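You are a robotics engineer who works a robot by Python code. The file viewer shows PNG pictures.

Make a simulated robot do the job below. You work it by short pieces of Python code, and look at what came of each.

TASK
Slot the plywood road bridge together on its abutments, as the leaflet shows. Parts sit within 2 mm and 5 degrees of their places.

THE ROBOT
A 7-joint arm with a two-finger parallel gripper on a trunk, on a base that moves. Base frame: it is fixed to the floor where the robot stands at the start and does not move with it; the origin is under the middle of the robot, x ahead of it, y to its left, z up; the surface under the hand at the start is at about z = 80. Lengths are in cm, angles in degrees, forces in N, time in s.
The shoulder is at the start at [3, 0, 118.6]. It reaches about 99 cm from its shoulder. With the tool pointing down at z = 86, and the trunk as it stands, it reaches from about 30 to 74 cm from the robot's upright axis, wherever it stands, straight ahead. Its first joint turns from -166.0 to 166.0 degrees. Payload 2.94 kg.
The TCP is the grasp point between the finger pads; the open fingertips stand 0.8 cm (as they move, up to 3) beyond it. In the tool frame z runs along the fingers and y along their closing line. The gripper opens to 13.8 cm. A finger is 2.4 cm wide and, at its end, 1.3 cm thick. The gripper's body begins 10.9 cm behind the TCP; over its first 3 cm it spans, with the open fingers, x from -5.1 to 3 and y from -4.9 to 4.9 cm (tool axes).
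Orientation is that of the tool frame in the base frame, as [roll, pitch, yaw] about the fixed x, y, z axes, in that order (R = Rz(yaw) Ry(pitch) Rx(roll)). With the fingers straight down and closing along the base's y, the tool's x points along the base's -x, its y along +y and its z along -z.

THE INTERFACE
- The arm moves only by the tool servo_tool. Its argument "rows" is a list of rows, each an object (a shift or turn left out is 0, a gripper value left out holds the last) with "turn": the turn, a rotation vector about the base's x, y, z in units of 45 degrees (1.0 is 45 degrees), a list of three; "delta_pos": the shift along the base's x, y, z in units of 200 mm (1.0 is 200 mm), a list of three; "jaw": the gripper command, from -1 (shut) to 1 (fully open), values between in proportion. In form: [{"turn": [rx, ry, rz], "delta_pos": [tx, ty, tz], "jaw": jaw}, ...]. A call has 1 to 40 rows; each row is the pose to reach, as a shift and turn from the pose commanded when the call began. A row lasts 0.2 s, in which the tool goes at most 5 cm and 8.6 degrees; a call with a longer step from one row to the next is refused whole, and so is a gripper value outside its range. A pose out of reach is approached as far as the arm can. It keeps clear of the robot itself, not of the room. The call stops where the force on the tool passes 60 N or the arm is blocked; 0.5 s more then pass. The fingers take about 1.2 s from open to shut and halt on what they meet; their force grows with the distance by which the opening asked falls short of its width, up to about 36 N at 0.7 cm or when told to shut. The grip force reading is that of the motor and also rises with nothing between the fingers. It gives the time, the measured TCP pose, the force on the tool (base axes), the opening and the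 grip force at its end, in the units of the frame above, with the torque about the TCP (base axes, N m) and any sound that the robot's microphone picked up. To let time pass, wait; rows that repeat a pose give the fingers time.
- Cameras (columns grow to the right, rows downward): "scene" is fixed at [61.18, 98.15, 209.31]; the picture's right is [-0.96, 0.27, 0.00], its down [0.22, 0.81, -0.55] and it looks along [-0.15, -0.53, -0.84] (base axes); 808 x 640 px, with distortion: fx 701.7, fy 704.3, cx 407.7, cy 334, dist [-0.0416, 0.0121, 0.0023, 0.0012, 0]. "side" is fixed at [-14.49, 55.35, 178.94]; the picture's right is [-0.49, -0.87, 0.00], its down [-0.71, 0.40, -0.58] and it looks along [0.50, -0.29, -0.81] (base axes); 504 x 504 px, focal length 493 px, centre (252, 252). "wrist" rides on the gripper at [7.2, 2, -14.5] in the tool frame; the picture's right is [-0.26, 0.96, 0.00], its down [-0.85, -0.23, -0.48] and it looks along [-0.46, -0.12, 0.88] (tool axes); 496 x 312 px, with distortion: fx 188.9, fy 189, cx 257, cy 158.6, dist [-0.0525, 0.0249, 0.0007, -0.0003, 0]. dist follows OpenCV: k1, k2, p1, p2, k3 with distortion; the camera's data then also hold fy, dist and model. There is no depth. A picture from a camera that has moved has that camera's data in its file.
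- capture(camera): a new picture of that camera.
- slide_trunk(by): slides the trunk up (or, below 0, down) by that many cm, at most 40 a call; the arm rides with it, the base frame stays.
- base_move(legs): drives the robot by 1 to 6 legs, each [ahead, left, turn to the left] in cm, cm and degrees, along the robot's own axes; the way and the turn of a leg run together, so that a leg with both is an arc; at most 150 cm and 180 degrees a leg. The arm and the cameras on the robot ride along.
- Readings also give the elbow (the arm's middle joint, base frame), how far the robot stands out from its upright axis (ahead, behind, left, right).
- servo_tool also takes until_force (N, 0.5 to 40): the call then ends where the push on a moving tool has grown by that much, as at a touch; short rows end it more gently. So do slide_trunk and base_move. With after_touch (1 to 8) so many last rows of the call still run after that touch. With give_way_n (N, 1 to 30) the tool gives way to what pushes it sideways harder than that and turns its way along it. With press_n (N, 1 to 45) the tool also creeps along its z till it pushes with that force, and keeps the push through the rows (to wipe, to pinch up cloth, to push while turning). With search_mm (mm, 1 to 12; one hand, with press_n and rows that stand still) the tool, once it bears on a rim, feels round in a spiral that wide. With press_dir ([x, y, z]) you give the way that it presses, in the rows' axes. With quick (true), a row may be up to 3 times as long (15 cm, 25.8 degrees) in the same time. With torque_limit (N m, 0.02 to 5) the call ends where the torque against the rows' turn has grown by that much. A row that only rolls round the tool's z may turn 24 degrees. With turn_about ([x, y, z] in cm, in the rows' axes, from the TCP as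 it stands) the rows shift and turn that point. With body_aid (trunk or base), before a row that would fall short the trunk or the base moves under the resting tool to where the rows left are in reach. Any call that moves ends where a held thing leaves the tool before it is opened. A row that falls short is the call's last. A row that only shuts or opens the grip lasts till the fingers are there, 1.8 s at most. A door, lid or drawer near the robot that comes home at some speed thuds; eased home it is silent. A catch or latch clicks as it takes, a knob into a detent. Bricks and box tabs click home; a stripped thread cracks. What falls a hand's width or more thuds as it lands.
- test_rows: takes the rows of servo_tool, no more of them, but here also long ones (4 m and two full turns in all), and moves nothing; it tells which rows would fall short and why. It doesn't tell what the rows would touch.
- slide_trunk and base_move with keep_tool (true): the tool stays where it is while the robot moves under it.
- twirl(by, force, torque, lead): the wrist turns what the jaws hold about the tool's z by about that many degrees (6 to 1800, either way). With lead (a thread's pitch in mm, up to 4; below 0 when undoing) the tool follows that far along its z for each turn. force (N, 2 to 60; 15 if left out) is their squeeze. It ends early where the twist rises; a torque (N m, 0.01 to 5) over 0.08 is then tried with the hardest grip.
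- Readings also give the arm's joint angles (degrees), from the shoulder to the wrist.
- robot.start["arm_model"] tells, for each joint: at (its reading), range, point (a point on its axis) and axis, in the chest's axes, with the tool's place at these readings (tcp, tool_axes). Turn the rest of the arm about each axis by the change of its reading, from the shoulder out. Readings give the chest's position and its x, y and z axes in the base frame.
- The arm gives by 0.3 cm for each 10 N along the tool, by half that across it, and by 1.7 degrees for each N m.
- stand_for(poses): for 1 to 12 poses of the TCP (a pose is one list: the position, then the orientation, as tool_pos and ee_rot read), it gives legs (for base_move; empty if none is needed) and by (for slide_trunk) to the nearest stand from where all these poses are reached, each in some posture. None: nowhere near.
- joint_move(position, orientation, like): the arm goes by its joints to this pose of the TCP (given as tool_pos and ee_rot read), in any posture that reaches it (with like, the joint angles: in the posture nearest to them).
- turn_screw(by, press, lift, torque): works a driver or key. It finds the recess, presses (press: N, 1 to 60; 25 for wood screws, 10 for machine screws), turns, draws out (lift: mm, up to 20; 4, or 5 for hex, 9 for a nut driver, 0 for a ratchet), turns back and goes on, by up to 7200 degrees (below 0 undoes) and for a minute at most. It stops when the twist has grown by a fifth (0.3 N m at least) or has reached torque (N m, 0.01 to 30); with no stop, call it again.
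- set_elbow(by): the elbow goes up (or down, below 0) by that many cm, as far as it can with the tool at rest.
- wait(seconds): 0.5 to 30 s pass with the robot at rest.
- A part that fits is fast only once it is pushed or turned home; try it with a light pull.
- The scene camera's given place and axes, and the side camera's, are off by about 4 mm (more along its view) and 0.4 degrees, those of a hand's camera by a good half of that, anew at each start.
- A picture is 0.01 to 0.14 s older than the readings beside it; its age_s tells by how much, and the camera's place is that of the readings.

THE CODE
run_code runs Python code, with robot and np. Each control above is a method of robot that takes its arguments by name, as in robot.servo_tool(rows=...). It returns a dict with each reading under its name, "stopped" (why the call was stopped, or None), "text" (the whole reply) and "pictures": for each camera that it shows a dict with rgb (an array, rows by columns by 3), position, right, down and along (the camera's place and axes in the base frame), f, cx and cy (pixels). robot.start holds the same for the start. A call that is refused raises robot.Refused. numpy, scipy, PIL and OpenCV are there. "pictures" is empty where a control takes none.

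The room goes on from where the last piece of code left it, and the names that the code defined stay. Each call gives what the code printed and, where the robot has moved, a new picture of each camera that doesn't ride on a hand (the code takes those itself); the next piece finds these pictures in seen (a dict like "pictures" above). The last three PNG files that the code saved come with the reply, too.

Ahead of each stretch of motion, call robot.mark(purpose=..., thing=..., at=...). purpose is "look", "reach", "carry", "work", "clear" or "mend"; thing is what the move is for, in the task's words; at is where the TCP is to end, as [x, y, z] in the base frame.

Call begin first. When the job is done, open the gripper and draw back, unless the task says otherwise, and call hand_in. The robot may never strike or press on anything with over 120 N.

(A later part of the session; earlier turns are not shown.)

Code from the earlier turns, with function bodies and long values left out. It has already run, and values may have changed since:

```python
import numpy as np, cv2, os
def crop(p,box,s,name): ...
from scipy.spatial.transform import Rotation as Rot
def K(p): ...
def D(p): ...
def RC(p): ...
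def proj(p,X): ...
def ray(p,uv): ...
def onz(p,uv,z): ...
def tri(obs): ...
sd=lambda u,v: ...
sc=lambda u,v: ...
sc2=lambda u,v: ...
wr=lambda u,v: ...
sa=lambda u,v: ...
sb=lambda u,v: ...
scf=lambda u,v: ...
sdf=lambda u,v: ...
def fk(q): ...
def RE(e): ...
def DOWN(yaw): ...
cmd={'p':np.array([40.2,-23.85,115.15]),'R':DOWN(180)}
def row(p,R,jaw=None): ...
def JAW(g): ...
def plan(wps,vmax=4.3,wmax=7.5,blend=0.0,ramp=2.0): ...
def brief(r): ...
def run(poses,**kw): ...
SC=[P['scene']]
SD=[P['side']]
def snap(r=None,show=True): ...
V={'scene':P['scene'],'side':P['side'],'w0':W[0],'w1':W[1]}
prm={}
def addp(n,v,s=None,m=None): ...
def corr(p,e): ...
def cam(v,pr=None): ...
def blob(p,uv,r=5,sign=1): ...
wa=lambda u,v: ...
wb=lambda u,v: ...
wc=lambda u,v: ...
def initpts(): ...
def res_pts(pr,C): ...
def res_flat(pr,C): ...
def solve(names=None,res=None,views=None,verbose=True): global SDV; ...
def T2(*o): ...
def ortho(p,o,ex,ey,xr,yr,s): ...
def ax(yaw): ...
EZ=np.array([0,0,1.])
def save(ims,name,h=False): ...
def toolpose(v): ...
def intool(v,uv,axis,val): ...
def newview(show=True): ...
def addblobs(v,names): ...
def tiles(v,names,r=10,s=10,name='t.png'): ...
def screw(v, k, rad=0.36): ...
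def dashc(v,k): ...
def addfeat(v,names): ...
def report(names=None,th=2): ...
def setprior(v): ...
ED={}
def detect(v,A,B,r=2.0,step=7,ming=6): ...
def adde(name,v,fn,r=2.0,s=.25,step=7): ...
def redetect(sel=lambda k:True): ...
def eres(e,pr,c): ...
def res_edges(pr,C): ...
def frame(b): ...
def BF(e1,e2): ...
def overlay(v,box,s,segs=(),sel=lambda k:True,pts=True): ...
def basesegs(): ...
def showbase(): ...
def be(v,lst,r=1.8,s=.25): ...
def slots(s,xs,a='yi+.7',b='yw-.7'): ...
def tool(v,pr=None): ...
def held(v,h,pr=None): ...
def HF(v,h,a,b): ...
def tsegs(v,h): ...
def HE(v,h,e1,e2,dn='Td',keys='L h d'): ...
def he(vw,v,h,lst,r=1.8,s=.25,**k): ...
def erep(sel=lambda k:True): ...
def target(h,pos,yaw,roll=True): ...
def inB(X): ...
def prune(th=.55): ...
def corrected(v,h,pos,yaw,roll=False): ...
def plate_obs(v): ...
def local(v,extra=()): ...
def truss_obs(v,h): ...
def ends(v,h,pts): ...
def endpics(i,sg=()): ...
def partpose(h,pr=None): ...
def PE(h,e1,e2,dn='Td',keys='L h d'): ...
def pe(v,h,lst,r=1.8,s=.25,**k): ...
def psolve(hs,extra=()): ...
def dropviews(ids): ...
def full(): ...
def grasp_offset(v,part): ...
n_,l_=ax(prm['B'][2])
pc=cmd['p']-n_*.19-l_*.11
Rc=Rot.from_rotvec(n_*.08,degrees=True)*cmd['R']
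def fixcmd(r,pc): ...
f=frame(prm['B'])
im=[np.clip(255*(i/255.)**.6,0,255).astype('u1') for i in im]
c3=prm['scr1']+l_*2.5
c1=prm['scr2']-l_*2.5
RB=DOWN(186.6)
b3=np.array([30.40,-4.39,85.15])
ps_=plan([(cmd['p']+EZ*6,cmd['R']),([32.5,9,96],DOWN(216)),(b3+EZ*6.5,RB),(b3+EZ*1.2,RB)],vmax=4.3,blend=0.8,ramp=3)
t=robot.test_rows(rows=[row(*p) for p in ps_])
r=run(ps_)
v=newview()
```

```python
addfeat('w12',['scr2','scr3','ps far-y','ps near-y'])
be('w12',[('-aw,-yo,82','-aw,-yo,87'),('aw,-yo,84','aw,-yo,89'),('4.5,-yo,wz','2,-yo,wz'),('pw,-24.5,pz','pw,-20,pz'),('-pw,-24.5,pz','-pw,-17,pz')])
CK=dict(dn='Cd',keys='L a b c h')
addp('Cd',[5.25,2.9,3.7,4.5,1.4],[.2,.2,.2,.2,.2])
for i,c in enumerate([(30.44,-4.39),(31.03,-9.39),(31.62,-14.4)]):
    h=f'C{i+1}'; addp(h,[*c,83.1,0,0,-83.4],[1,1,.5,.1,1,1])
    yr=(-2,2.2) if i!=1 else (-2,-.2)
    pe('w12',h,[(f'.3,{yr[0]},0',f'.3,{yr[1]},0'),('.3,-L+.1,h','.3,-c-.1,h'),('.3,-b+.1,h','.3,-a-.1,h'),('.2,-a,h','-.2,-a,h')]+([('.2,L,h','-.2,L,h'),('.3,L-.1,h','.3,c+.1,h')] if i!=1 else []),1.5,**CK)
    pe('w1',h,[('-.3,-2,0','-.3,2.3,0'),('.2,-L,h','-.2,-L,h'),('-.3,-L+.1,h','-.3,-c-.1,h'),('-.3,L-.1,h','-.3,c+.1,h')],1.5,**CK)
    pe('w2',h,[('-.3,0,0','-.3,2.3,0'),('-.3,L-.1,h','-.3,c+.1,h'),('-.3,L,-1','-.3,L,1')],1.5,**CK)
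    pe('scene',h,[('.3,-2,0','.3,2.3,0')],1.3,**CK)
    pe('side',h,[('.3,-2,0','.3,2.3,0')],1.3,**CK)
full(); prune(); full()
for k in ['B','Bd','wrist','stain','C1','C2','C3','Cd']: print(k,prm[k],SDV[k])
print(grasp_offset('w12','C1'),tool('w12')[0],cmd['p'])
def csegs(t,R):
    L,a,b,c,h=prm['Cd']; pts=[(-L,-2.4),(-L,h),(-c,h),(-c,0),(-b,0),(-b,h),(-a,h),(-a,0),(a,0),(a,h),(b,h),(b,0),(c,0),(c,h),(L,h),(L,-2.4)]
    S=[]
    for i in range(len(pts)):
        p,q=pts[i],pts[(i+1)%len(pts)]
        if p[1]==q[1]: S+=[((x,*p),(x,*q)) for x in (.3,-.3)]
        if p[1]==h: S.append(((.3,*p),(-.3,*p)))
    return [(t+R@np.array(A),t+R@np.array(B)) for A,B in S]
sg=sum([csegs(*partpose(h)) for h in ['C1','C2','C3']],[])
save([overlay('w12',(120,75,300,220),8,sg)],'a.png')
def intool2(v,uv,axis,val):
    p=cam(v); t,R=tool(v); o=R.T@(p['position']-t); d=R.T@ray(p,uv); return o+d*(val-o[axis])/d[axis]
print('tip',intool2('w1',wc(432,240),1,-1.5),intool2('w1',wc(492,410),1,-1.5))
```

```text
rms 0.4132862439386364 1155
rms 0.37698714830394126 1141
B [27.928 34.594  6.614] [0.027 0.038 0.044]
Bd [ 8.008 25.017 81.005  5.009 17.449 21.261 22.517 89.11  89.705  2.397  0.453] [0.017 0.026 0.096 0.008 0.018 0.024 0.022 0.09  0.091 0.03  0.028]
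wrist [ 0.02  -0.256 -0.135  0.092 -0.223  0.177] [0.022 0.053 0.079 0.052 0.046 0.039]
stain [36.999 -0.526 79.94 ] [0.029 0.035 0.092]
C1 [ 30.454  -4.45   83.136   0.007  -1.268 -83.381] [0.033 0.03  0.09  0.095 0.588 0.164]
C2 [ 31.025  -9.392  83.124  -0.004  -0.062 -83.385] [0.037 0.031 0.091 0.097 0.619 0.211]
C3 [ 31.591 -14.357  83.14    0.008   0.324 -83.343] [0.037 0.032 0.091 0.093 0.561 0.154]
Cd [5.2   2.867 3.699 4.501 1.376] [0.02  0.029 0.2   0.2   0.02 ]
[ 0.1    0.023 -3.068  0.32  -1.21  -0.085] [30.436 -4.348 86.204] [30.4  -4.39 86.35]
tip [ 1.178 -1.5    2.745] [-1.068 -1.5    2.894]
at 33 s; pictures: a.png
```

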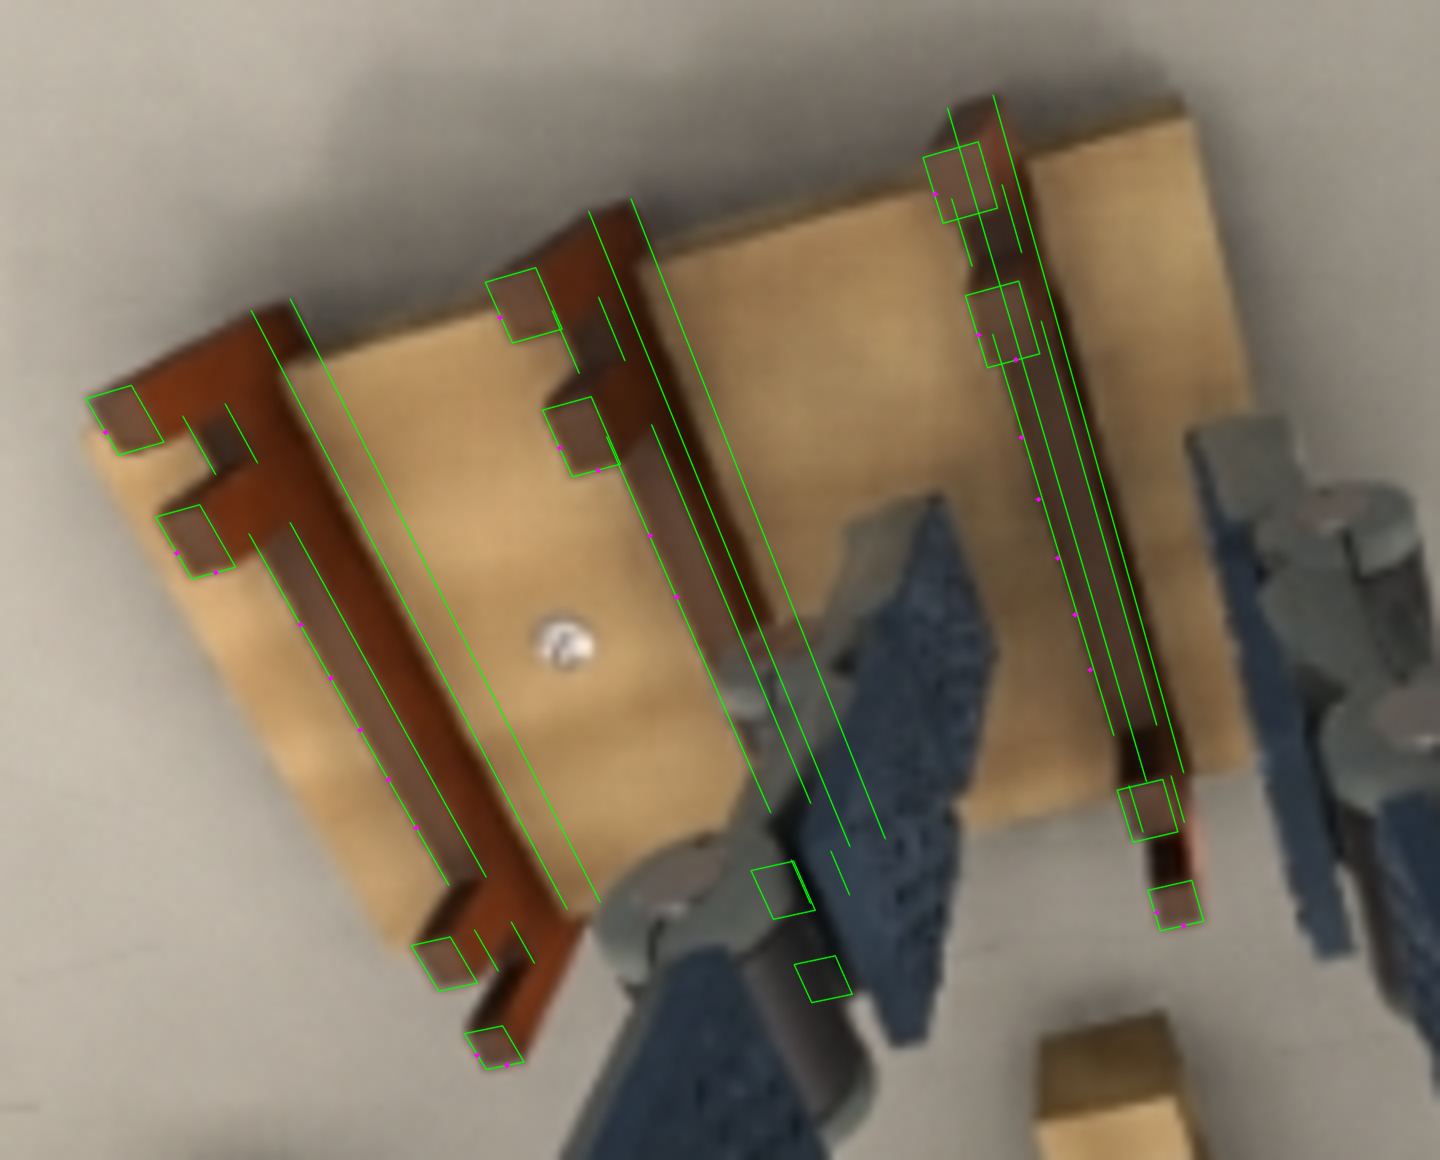

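```python
pg=np.array([30.42,-4.45,85.15])
r=run([(pg+EZ*z,RB,None) for z in [.75,.35,0]],until_force=3); fixcmd(r,pg)
if not r['stopped']:
    r=run([(cmd['p'],cmd['R'],-1.0)])
v=newview(); setprior(v)
```

```text
{'stopped': None, 'clock': 34.3, 'tool_pos': [30.44, -4.42, 85.11], 'ee_rot': [-179.8, -0.2, -173.2], 'wrist_force': [0.5, 0.4, 0.3], 'wrist_torque': [0.0, 0.0, 0.01], 'finger_gap': 3.01, 'finger_force': 0.4, 'joint angles': [9.9, 32.7, 0.9, 143.7, -9.9, 3.8, -6.0], 'chest position': [0.02, 0.05, 118.73]}
    ["joints allow a turn about the tool's z of: [260.0, -230.0]"]
{'stopped': None, 'clock': 35.0, 'tool_pos': [30.44, -4.43, 85.11], 'ee_rot': [-179.8, -0.2, -173.2], 'wrist_force': [0.2, -0.2, -0.7], 'wrist_torque': [-0.02, 0.03, 0.0], 'finger_gap': 0.61, 'finger_force': 34.7, 'joint angles': [10.0, 32.7, 1.0, 143.7, -9.9, 3.8, -6.0], 'chest position': [0.02, 0.05, 118.73]}
    ['mean force: [0.09, 0.01, 0.03]', "joints allow a turn about the tool's z of: [260.0, -230.0]"]
snap 13 [23.23 -3.25 99.72] [ 0.148  0.989 -0.003] [ 0.871 -0.129  0.473] [ 0.468 -0.073 -0.881]
w13 tool from cam [-179.914   -0.296 -173.333] offset [  7.1     1.987 -14.577]
at 35 s; pictures: scene, side, w.png
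```

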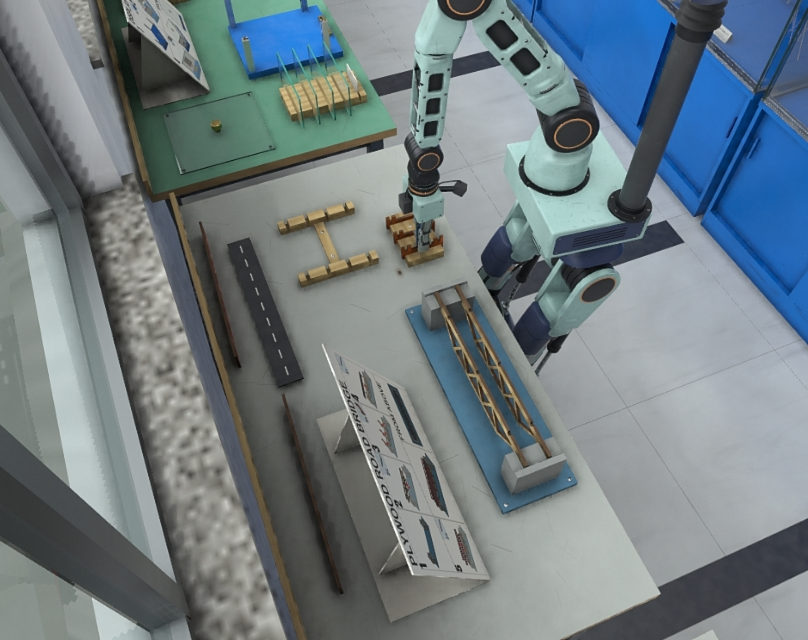

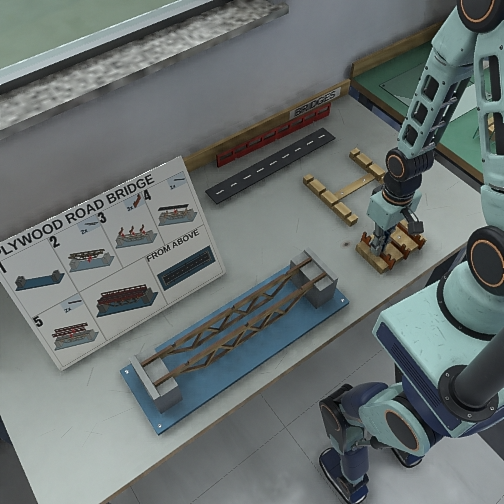

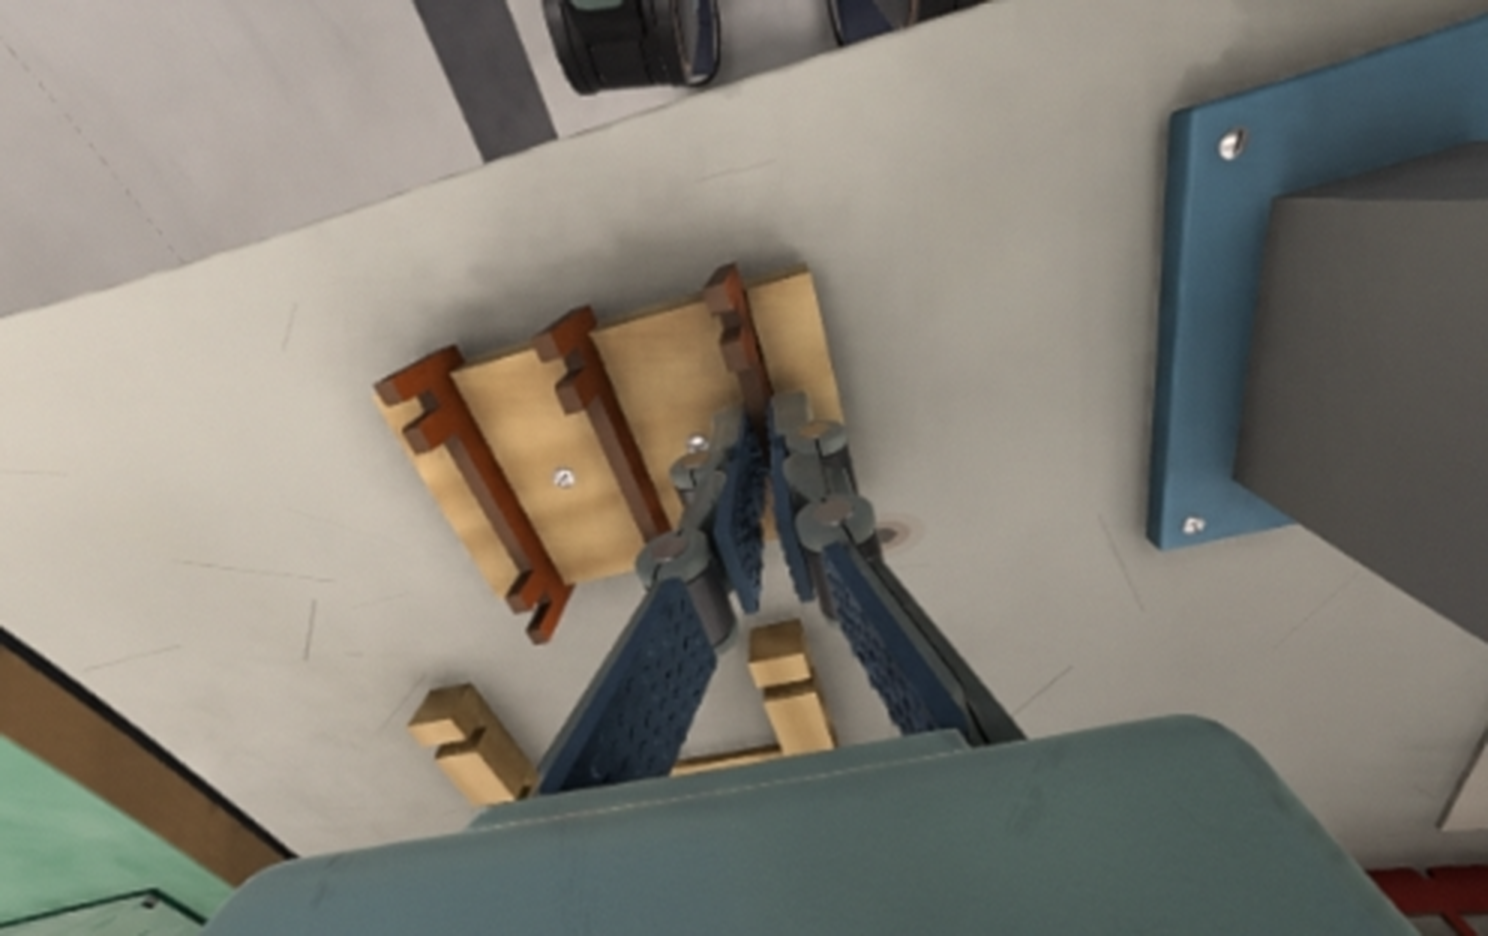

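```python
def rack_obs(v,feats,beams):
    addfeat(v,feats)
    be(v,[('-aw,-yo,82','-aw,-yo,86'),('aw,-yo,84','aw,-yo,88'),('pw,-24.5,pz','pw,-20,pz'),('-pw,-24.5,pz','-pw,-19,pz')])
    for h in beams: pe(v,h,[('.3,-2,0','.3,2,0'),('.3,-L+.1,h','.3,-c-.1,h'),('.2,-a,h','-.2,-a,h')],1.5,**CK)
    local(v); prune(); local(v)
rack_obs('w13',['scr2','ps far-y','ps near-y'],['C2','C3'])
g=grasp_offset('w13','C1'); print(g)
addp('HC1',[0,g[1],g[2],g[3],0,0],[.02,.05,.08,.4,.3,.1])
f=frame(prm['B']); n_,l_=ax(prm['B'][2])
pt,Rt=target('HC1',f(0,14,90.45),prm['B'][2]-90,False); print(pt)
robot.mark(purpose='carry',thing='first cross beam',at=list(map(float,pt)))
bias=np.array([-.1,-.08,0])
ph=pt+bias
ps_=plan([(cmd['p']+EZ*6,cmd['R']),([32,6,98],Rt),(ph-l_*5+EZ*5.5,Rt),(ph+EZ*3.6,Rt),(ph+EZ*2.9,Rt)],vmax=4.2,blend=0.8,ramp=3)
ps_+=[(ph+EZ*2.6,Rt,None)]
t=robot.test_rows(rows=[row(*p) for p in ps_]); print(t['text'],len(ps_))
assert 'every row' in t['text']
r=run(ps_)
v=newview(); setprior(v)
crop(SD[-1],(130,310,230,410),12,'a.png');crop(SC[-1],(485,385,575,475),13,'b.png')
```

```text
rms 0.8944803285878464 56
rms 0.48324542517957575 50
[ 0.025 -0.018 -2.015  0.244 -1.156 -0.045]
[26.341 48.503 92.465]
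every row is in reach 19
{'stopped': None, 'clock': 39.2, 'tool_pos': [26.25, 48.35, 95.02], 'ee_rot': [-179.8, -0.2, -173.2], 'wrist_force': [0.3, 0.8, -0.3], 'wrist_torque': [-0.03, -0.03, 0.0], 'finger_gap': 0.61, 'finger_force': 35.1, 'joint angles': [-51.7, 41.9, 17.7, 92.8, -15.7, 47.9, 69.1], 'chest position': [0.02, 0.05, 118.72]}
    ["joints allow a turn about the tool's z of: [150.0, -270.0]"]
snap 14 [ 18.93  49.51 109.5 ] [ 0.147  0.989 -0.002] [ 0.872 -0.129  0.473] [ 0.467 -0.072 -0.881]
w14 tool from cam [-179.945   -0.327 -173.295] offset [  7.217   1.993 -14.441]
at 39 s; pictures: scene, side, w.png, a.png, b.png
```

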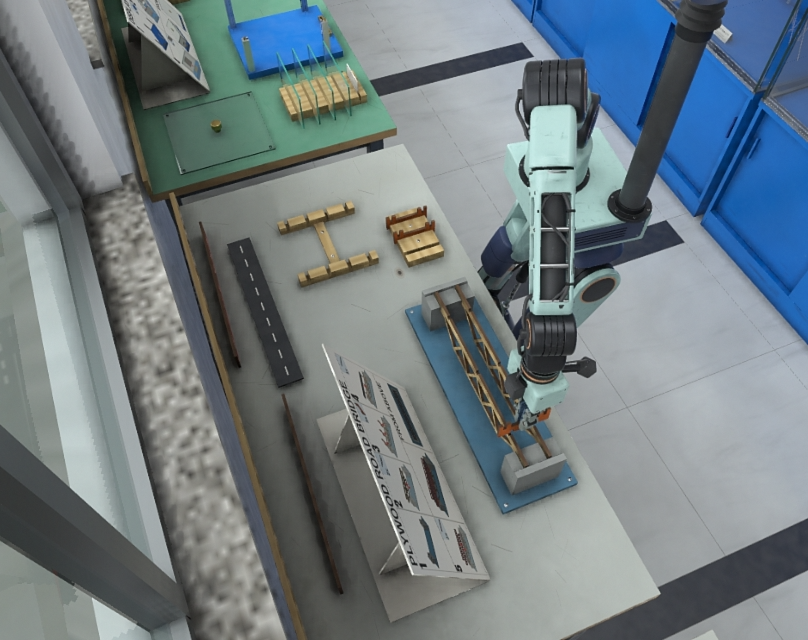

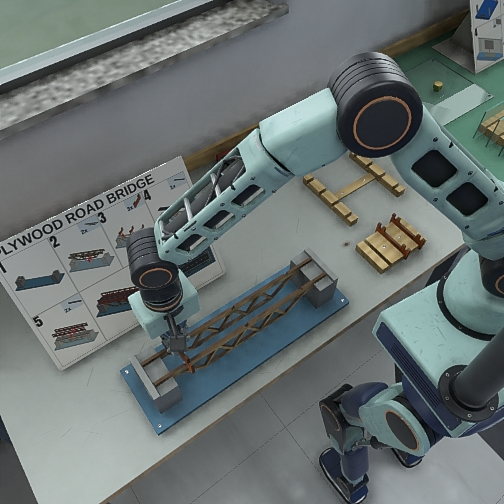

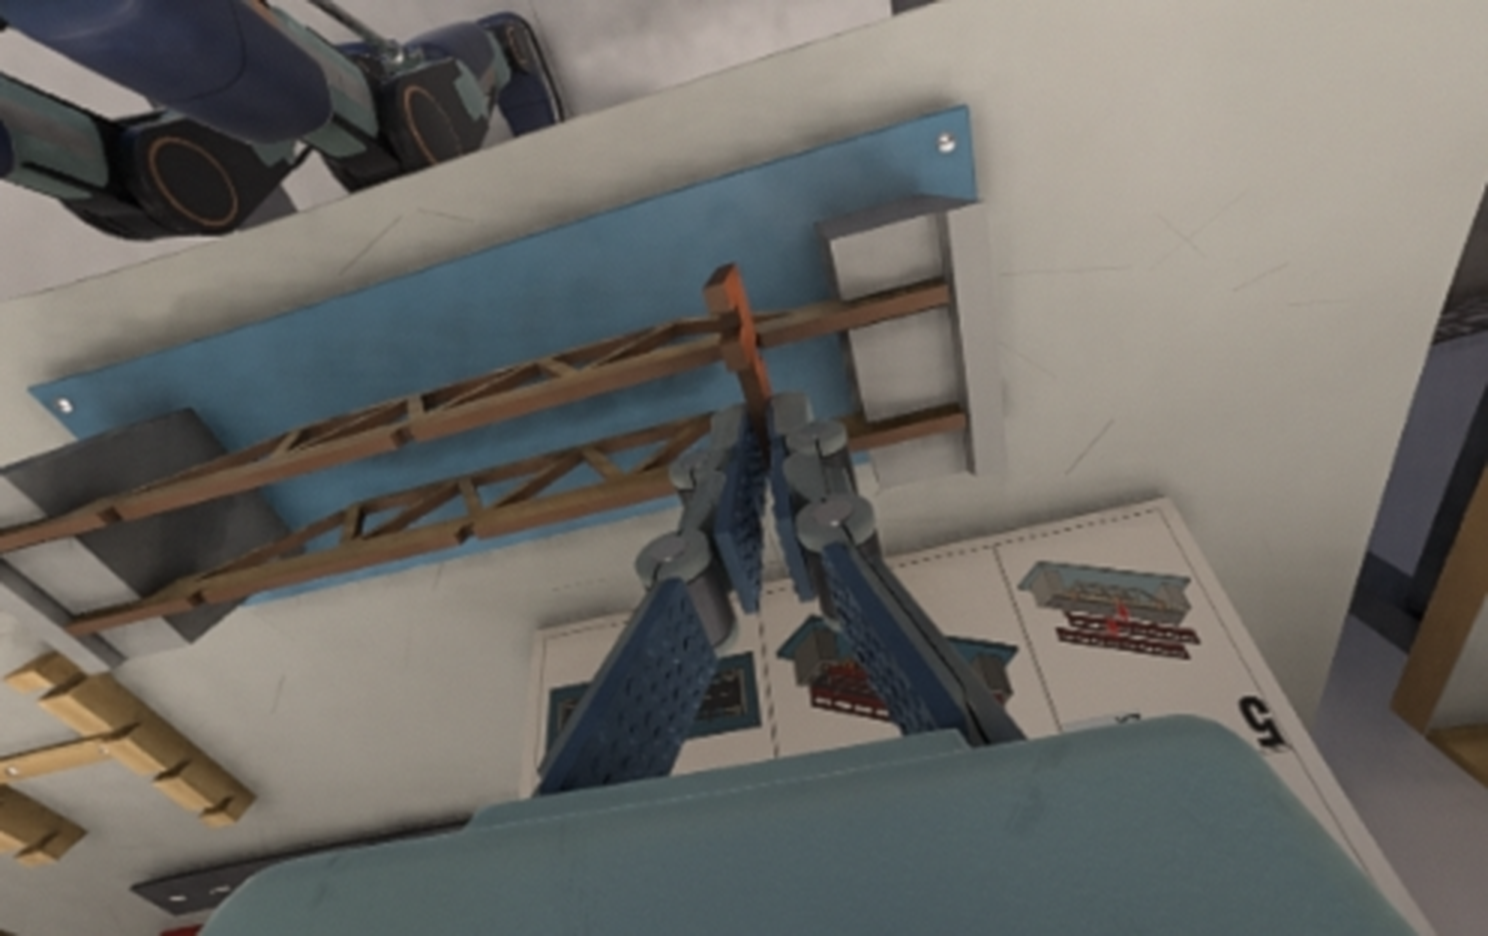

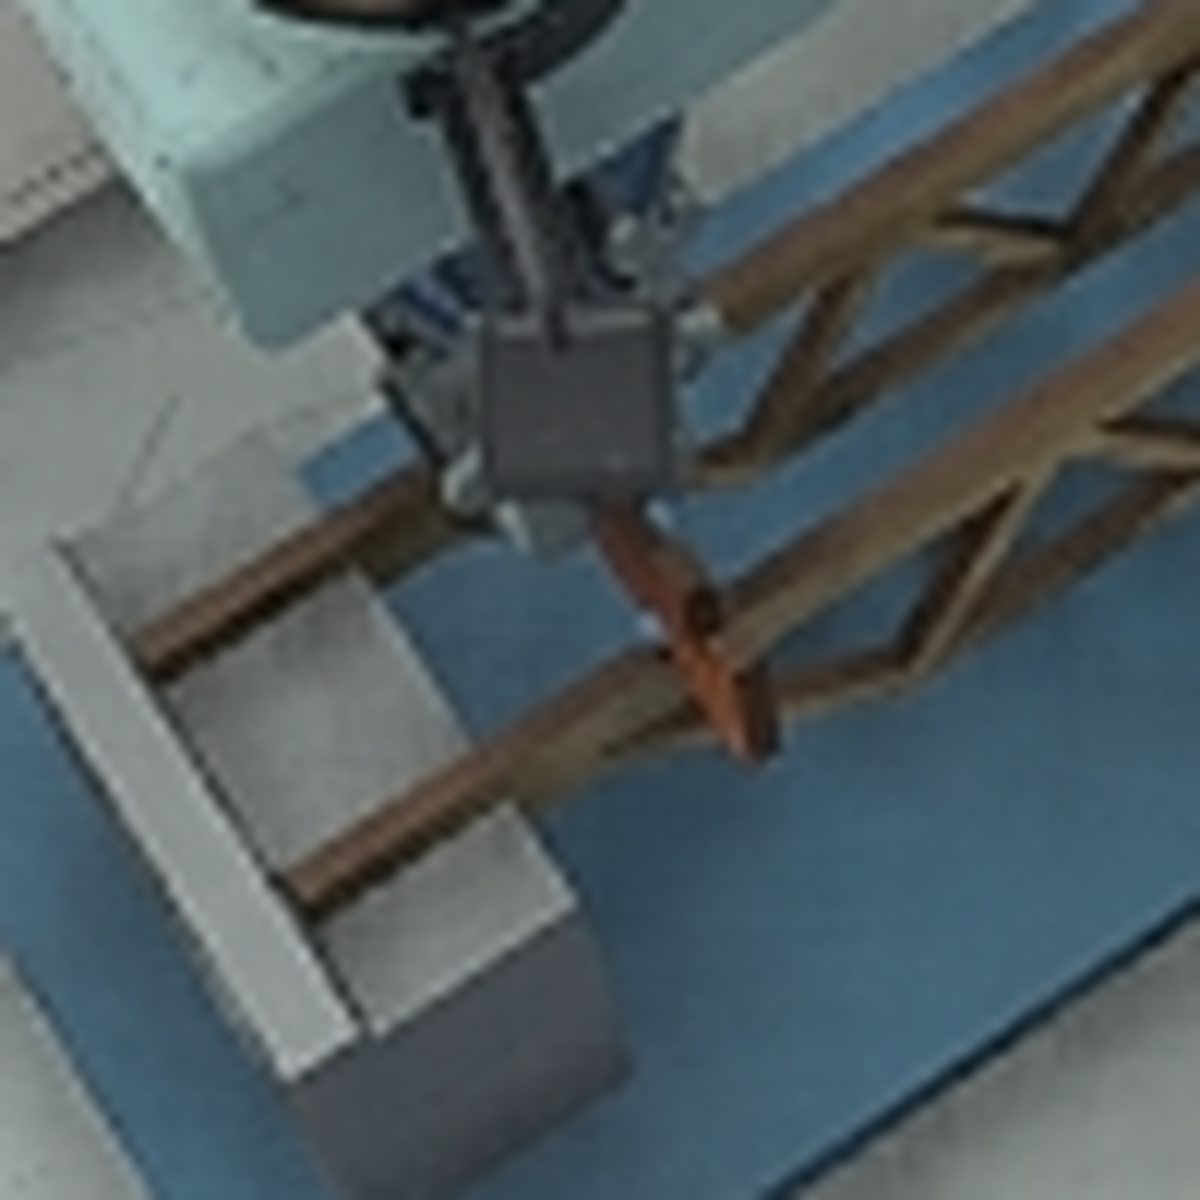

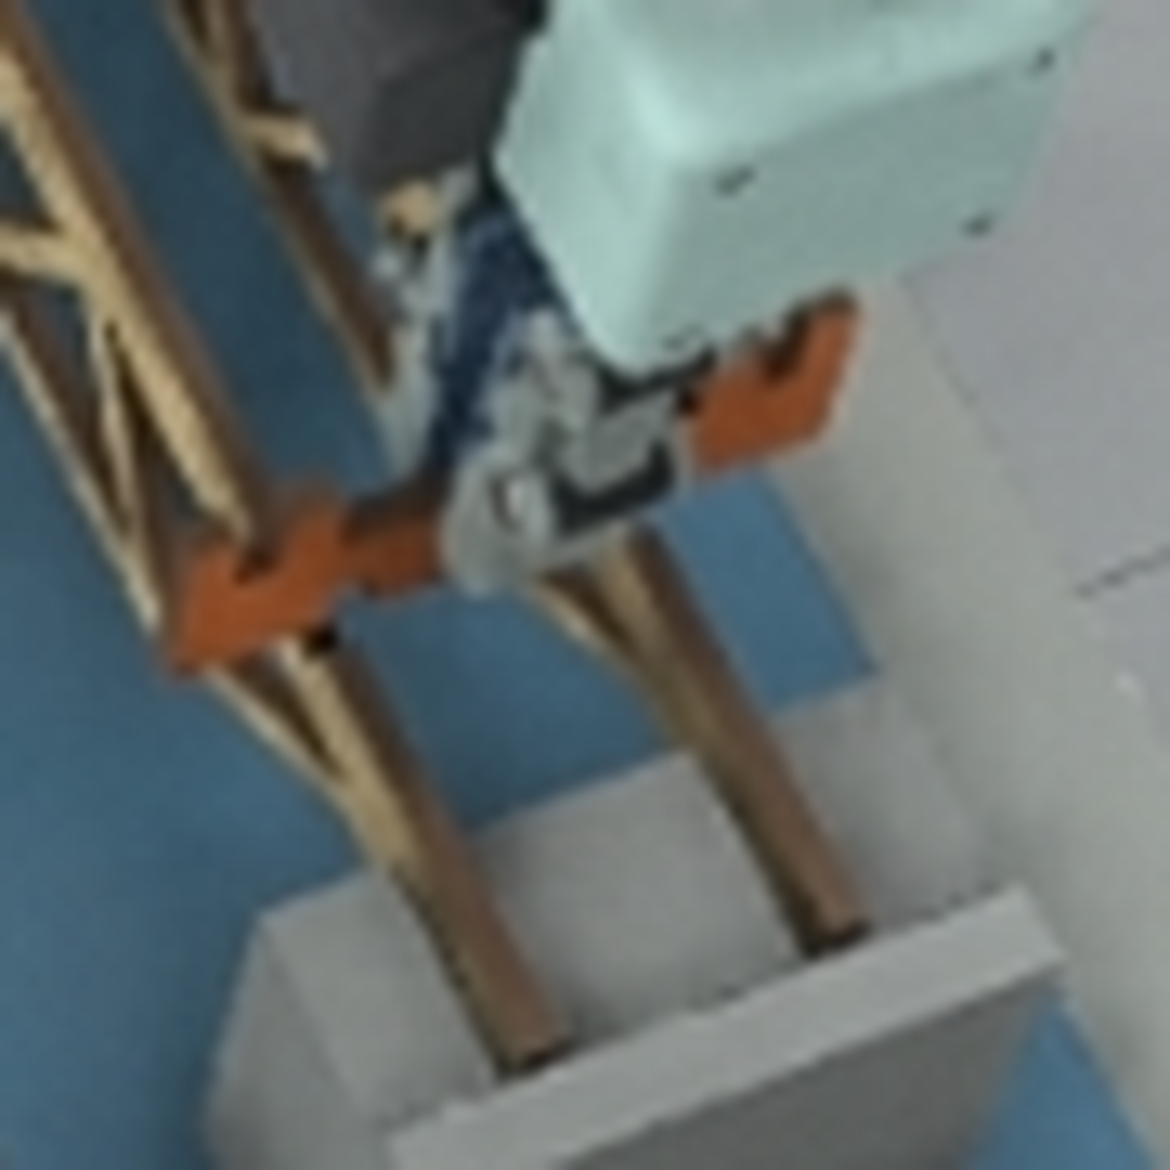

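```python
addp('P2',[*f(-2.4,-.05,89.85),0,0,prm['B'][2]],[.3,.3,.3,.05,.5,.1])
def notch(y): return [(f'.2,{y-.46},0',f'-.2,{y-.46},0'),(f'.2,{y+.46},0',f'-.2,{y+.46},0')]
def span(x,a,b): return [(f'{x},{a},0',f'{x},{b},0')]
v='w14'
addfeat(v,['ps near+y','ps near-y'])
be(v,[('-pw,-20,pz','-pw,24,pz'),('-7.7,pl,pz','-4,pl,pz'),('-1.7,yi,az','1.5,yi,az'),('-4.8,yi,az','-3.3,yi,az'),('-aw,yi+.3,az','-aw,yw-.5,az'),('-1.5,-yi,az','1.2,-yi,az')],1.5)
pe(v,'P2',span(.3,1,12.5)+span(.3,-12,-1)+span(.3,15,20.5)+notch(0),1.5)
pe(v,'P1',span(.3,1,10)+span(.3,-11,-1)+span(.3,17.8,20.5)+notch(0),1.5)
def beam_obs(v,h):
    he(v,v,h,[('.3,-L+.1,h','.3,-c-.1,h'),('.3,-2,0','.3,-1.3,0'),('.3,-L,-2','.3,-L,1'),('.2,-L,h','-.2,-L,h'),('.2,-c,h','-.2,-c,h'),('.2,-a,h','-.2,-a,h')],1.3,**CK)
beam_obs(v,'HC1'); beam_obs('w13','HC1')
full(); prune(); full()
for k in ['B','Bd','wrist','HC1','Cd']: print(k,prm[k],SDV[k])
for k in ['P1','P2']: print(k,inB(prm[k][:3]),prm[k][3:])
ends(v,'HC1',[(0,2.4,-2.4),(0,-2.4,-2.4)])
V['scene14']=SC[14]; t,R=held(v,'HC1')
save([ortho(cam('scene14'),t+l_*.3,n_,EZ,(-6.5,6.5),(-4,3),90)],'b.png')
def psegs(h):
    t,R=partpose(h); L=[((x,-21,0),(x,21,0)) for x in (.3,-.3)]+[((.3,y,0),(-.3,y,0)) for y in (-21,21,-14.46,-13.54,13.54,14.46,-.46,.46)]
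    return [(t+R@np.array(A),t+R@np.array(B)) for A,B in L]
save([overlay(v,(120,55,340,195),7,csegs(t,R)+psegs('P1')+psegs('P2'))],'a.png')
```

```text
rms 0.4136187742780526 1340
rms 0.3781274302418013 1312
B [27.916 34.551  6.628] [0.022 0.025 0.034]
Bd [ 8.024 25.001 80.944  4.999 17.436 21.241 22.5   89.105 89.692  2.393  0.452] [0.011 0.021 0.083 0.007 0.014 0.021 0.018 0.079 0.082 0.029 0.027]
wrist [ 0.03  -0.265 -0.116  0.081 -0.223  0.165] [0.019 0.042 0.07  0.049 0.036 0.033]
HC1 [ 0.01  -0.024 -1.992  0.397  0.126  0.018] [0.015 0.028 0.072 0.341 0.287 0.097]
Cd [5.2   2.852 3.699 4.509 1.38 ] [0.014 0.017 0.2   0.021 0.018]
P1 [ 2.361  0.051 89.818] [-0.01   0.006  6.579]
P2 [-2.421 -0.032 89.833] [0.003 0.    6.573]
pts [ 2.296 13.964 90.572] [-2.504 13.955 90.563] 
 tool [26.229 48.417 94.959] [-179.954   -0.288 -173.278] cmd [26.241 48.423 95.065] [ 180.      -0.244 -173.386]
at 39 s; pictures: b.png, a.png
```

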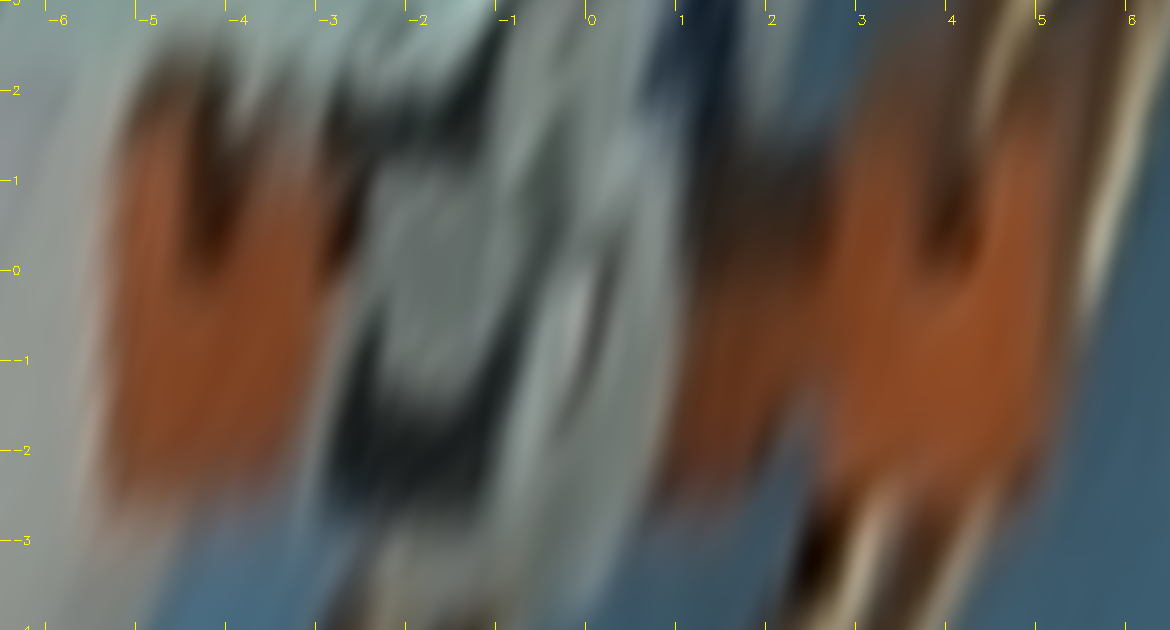

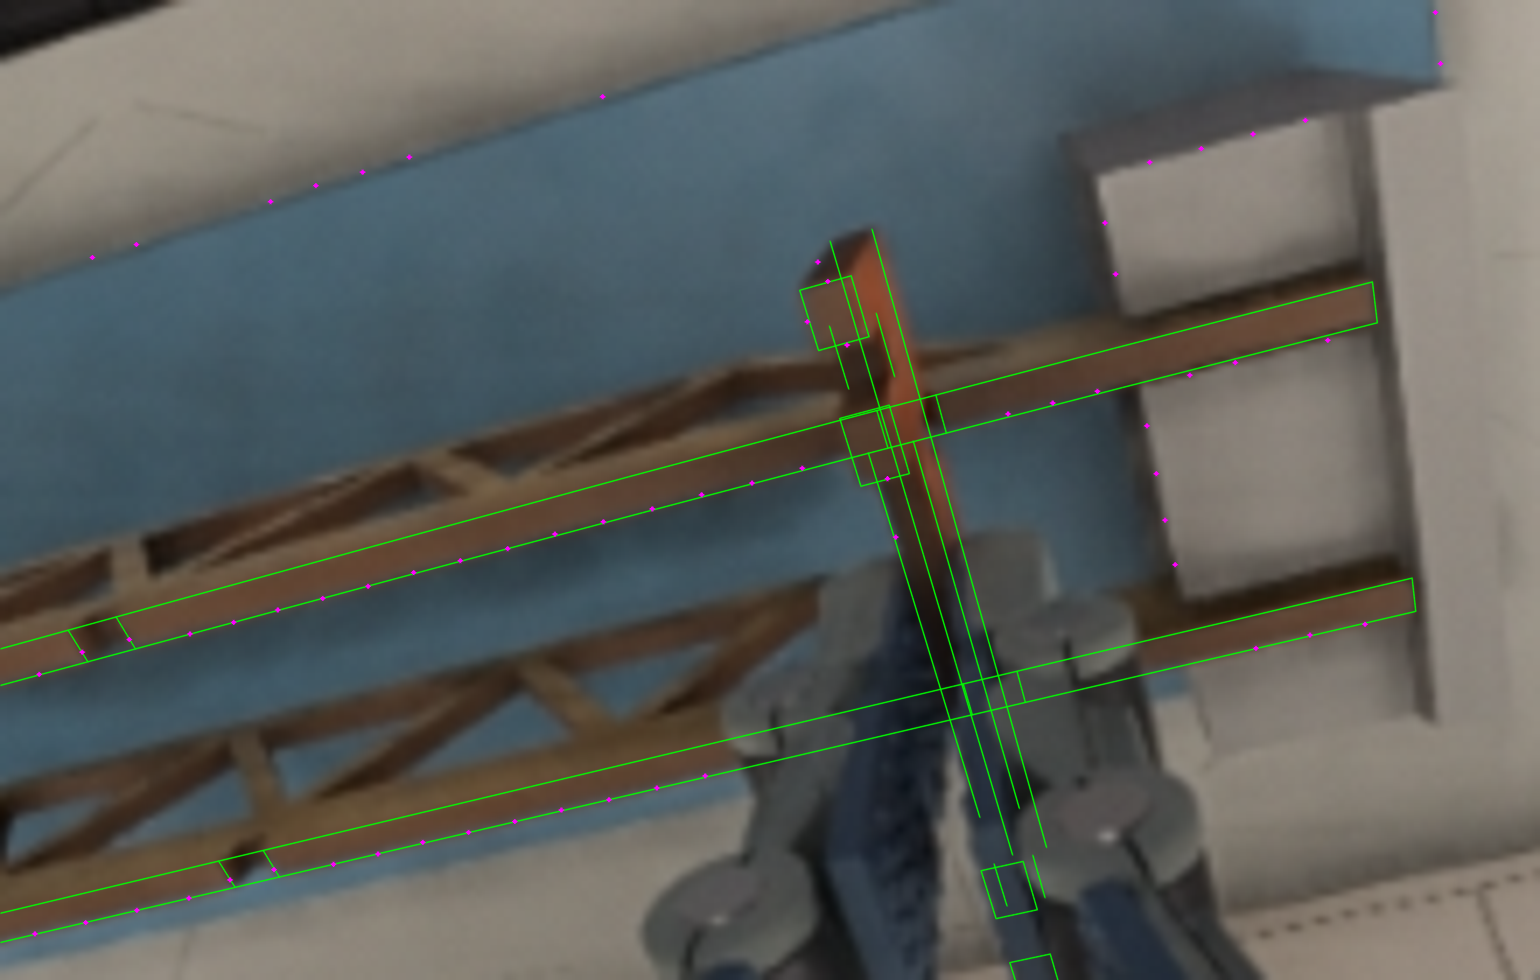

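```python
n_,l_=ax(prm['B'][2])
pc=cmd['p']+n_*.06+l_*.04; z0=pc[2]; Rc=Rot.from_euler('z',.35,degrees=True)*cmd['R']
r=run([(pc-EZ*z,Rc,None) for z in np.arange(.3,3.7,.3)],until_force=10)
fixcmd(r,pc)
v=newview(); setprior(v)
def bridge_obs(v,y0):
    lo=[(a,b) for a,b in [(-20.5,-15),(-13,-1),(1,13),(15,20.5)]]
    for h,m in [('P2',1.5),('P1',4.2)]:
        L=[]
        for a,b in lo:
            if b<y0: b=min(b,y0-m)
            else: a=max(a,y0+m)
            if b-a>1 and abs((a+b)/2-y0)<22: L+=span(.3,a,b)
        pe(v,h,L,1.5)
    s='' if y0>=0 else '-'
    be(v,[('-1.5,yi,az','1.3,yi,az'),('-1.5,-yi,az','1.2,-yi,az'),(f'-4.8,{s}yi,az',f'-3.5,{s}yi,az'),(f'-7.7,{s}pl,pz',f'-5,{s}pl,pz')],1.5)
    local(v); prune(); local(v)
bridge_obs(v,14); addp('HC1b',prm['HC1'],[.03,.1,.1,1,1,.3]); beam_obs(v,'HC1b'); local(v,['HC1b']); print(prm['HC1b'])
ends(v,'HC1b',[(0,2.4,0),(0,-2.4,0)])
crop(SC[-1],(485,385,575,475),13,'b.png')
```

```text
{'stopped': "stopped in row 11: the force on the tool changed by as much as was asked; the commanded pose now lies on the row's line, as far along as the tool got", 'clock': 42.0, 'tool_pos': [26.35, 48.51, 92.61], 'ee_rot': [-179.8, -0.2, -173.2], 'wrist_force': [-0.3, 0.5, 3.4], 'wrist_torque': [-0.03, 0.0, -0.03], 'finger_gap': 0.61, 'finger_force': 35.6, 'joint angles': [-52.4, 44.3, 16.8, 92.8, -16.2, 45.4, 69.4], 'chest position': [0.01, 0.03, 118.72]}
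    ["joints allow a turn about the tool's z of: [150.0, -270.0]", "stopped in row 11: the force on the tool changed by as much as was asked; the commanded pose now lies on the row's line, as far along as the tool got"]
snap 15 [ 19.12  49.64 107.22] [ 0.148  0.989 -0.002] [ 0.872 -0.13   0.472] [ 0.466 -0.071 -0.882]
w15 tool from cam [-179.994   -0.394 -173.327] offset [  7.15    1.961 -14.561]
rms 0.6742668794743341 79
rms 0.5524741787684609 72
rms 0.5196261325379856 84
[-0.003 -0.028 -2.027  0.315  0.236  0.019]
pts [ 2.368 14.04  90.542] [-2.432 14.035 90.546] 
 tool [26.304 48.495 92.571] [-179.949   -0.359 -173.329] cmd [26.296 48.47  92.61 ] [-180.      -0.244 -173.036]
at 42 s; pictures: scene, side, w.png, b.png
```

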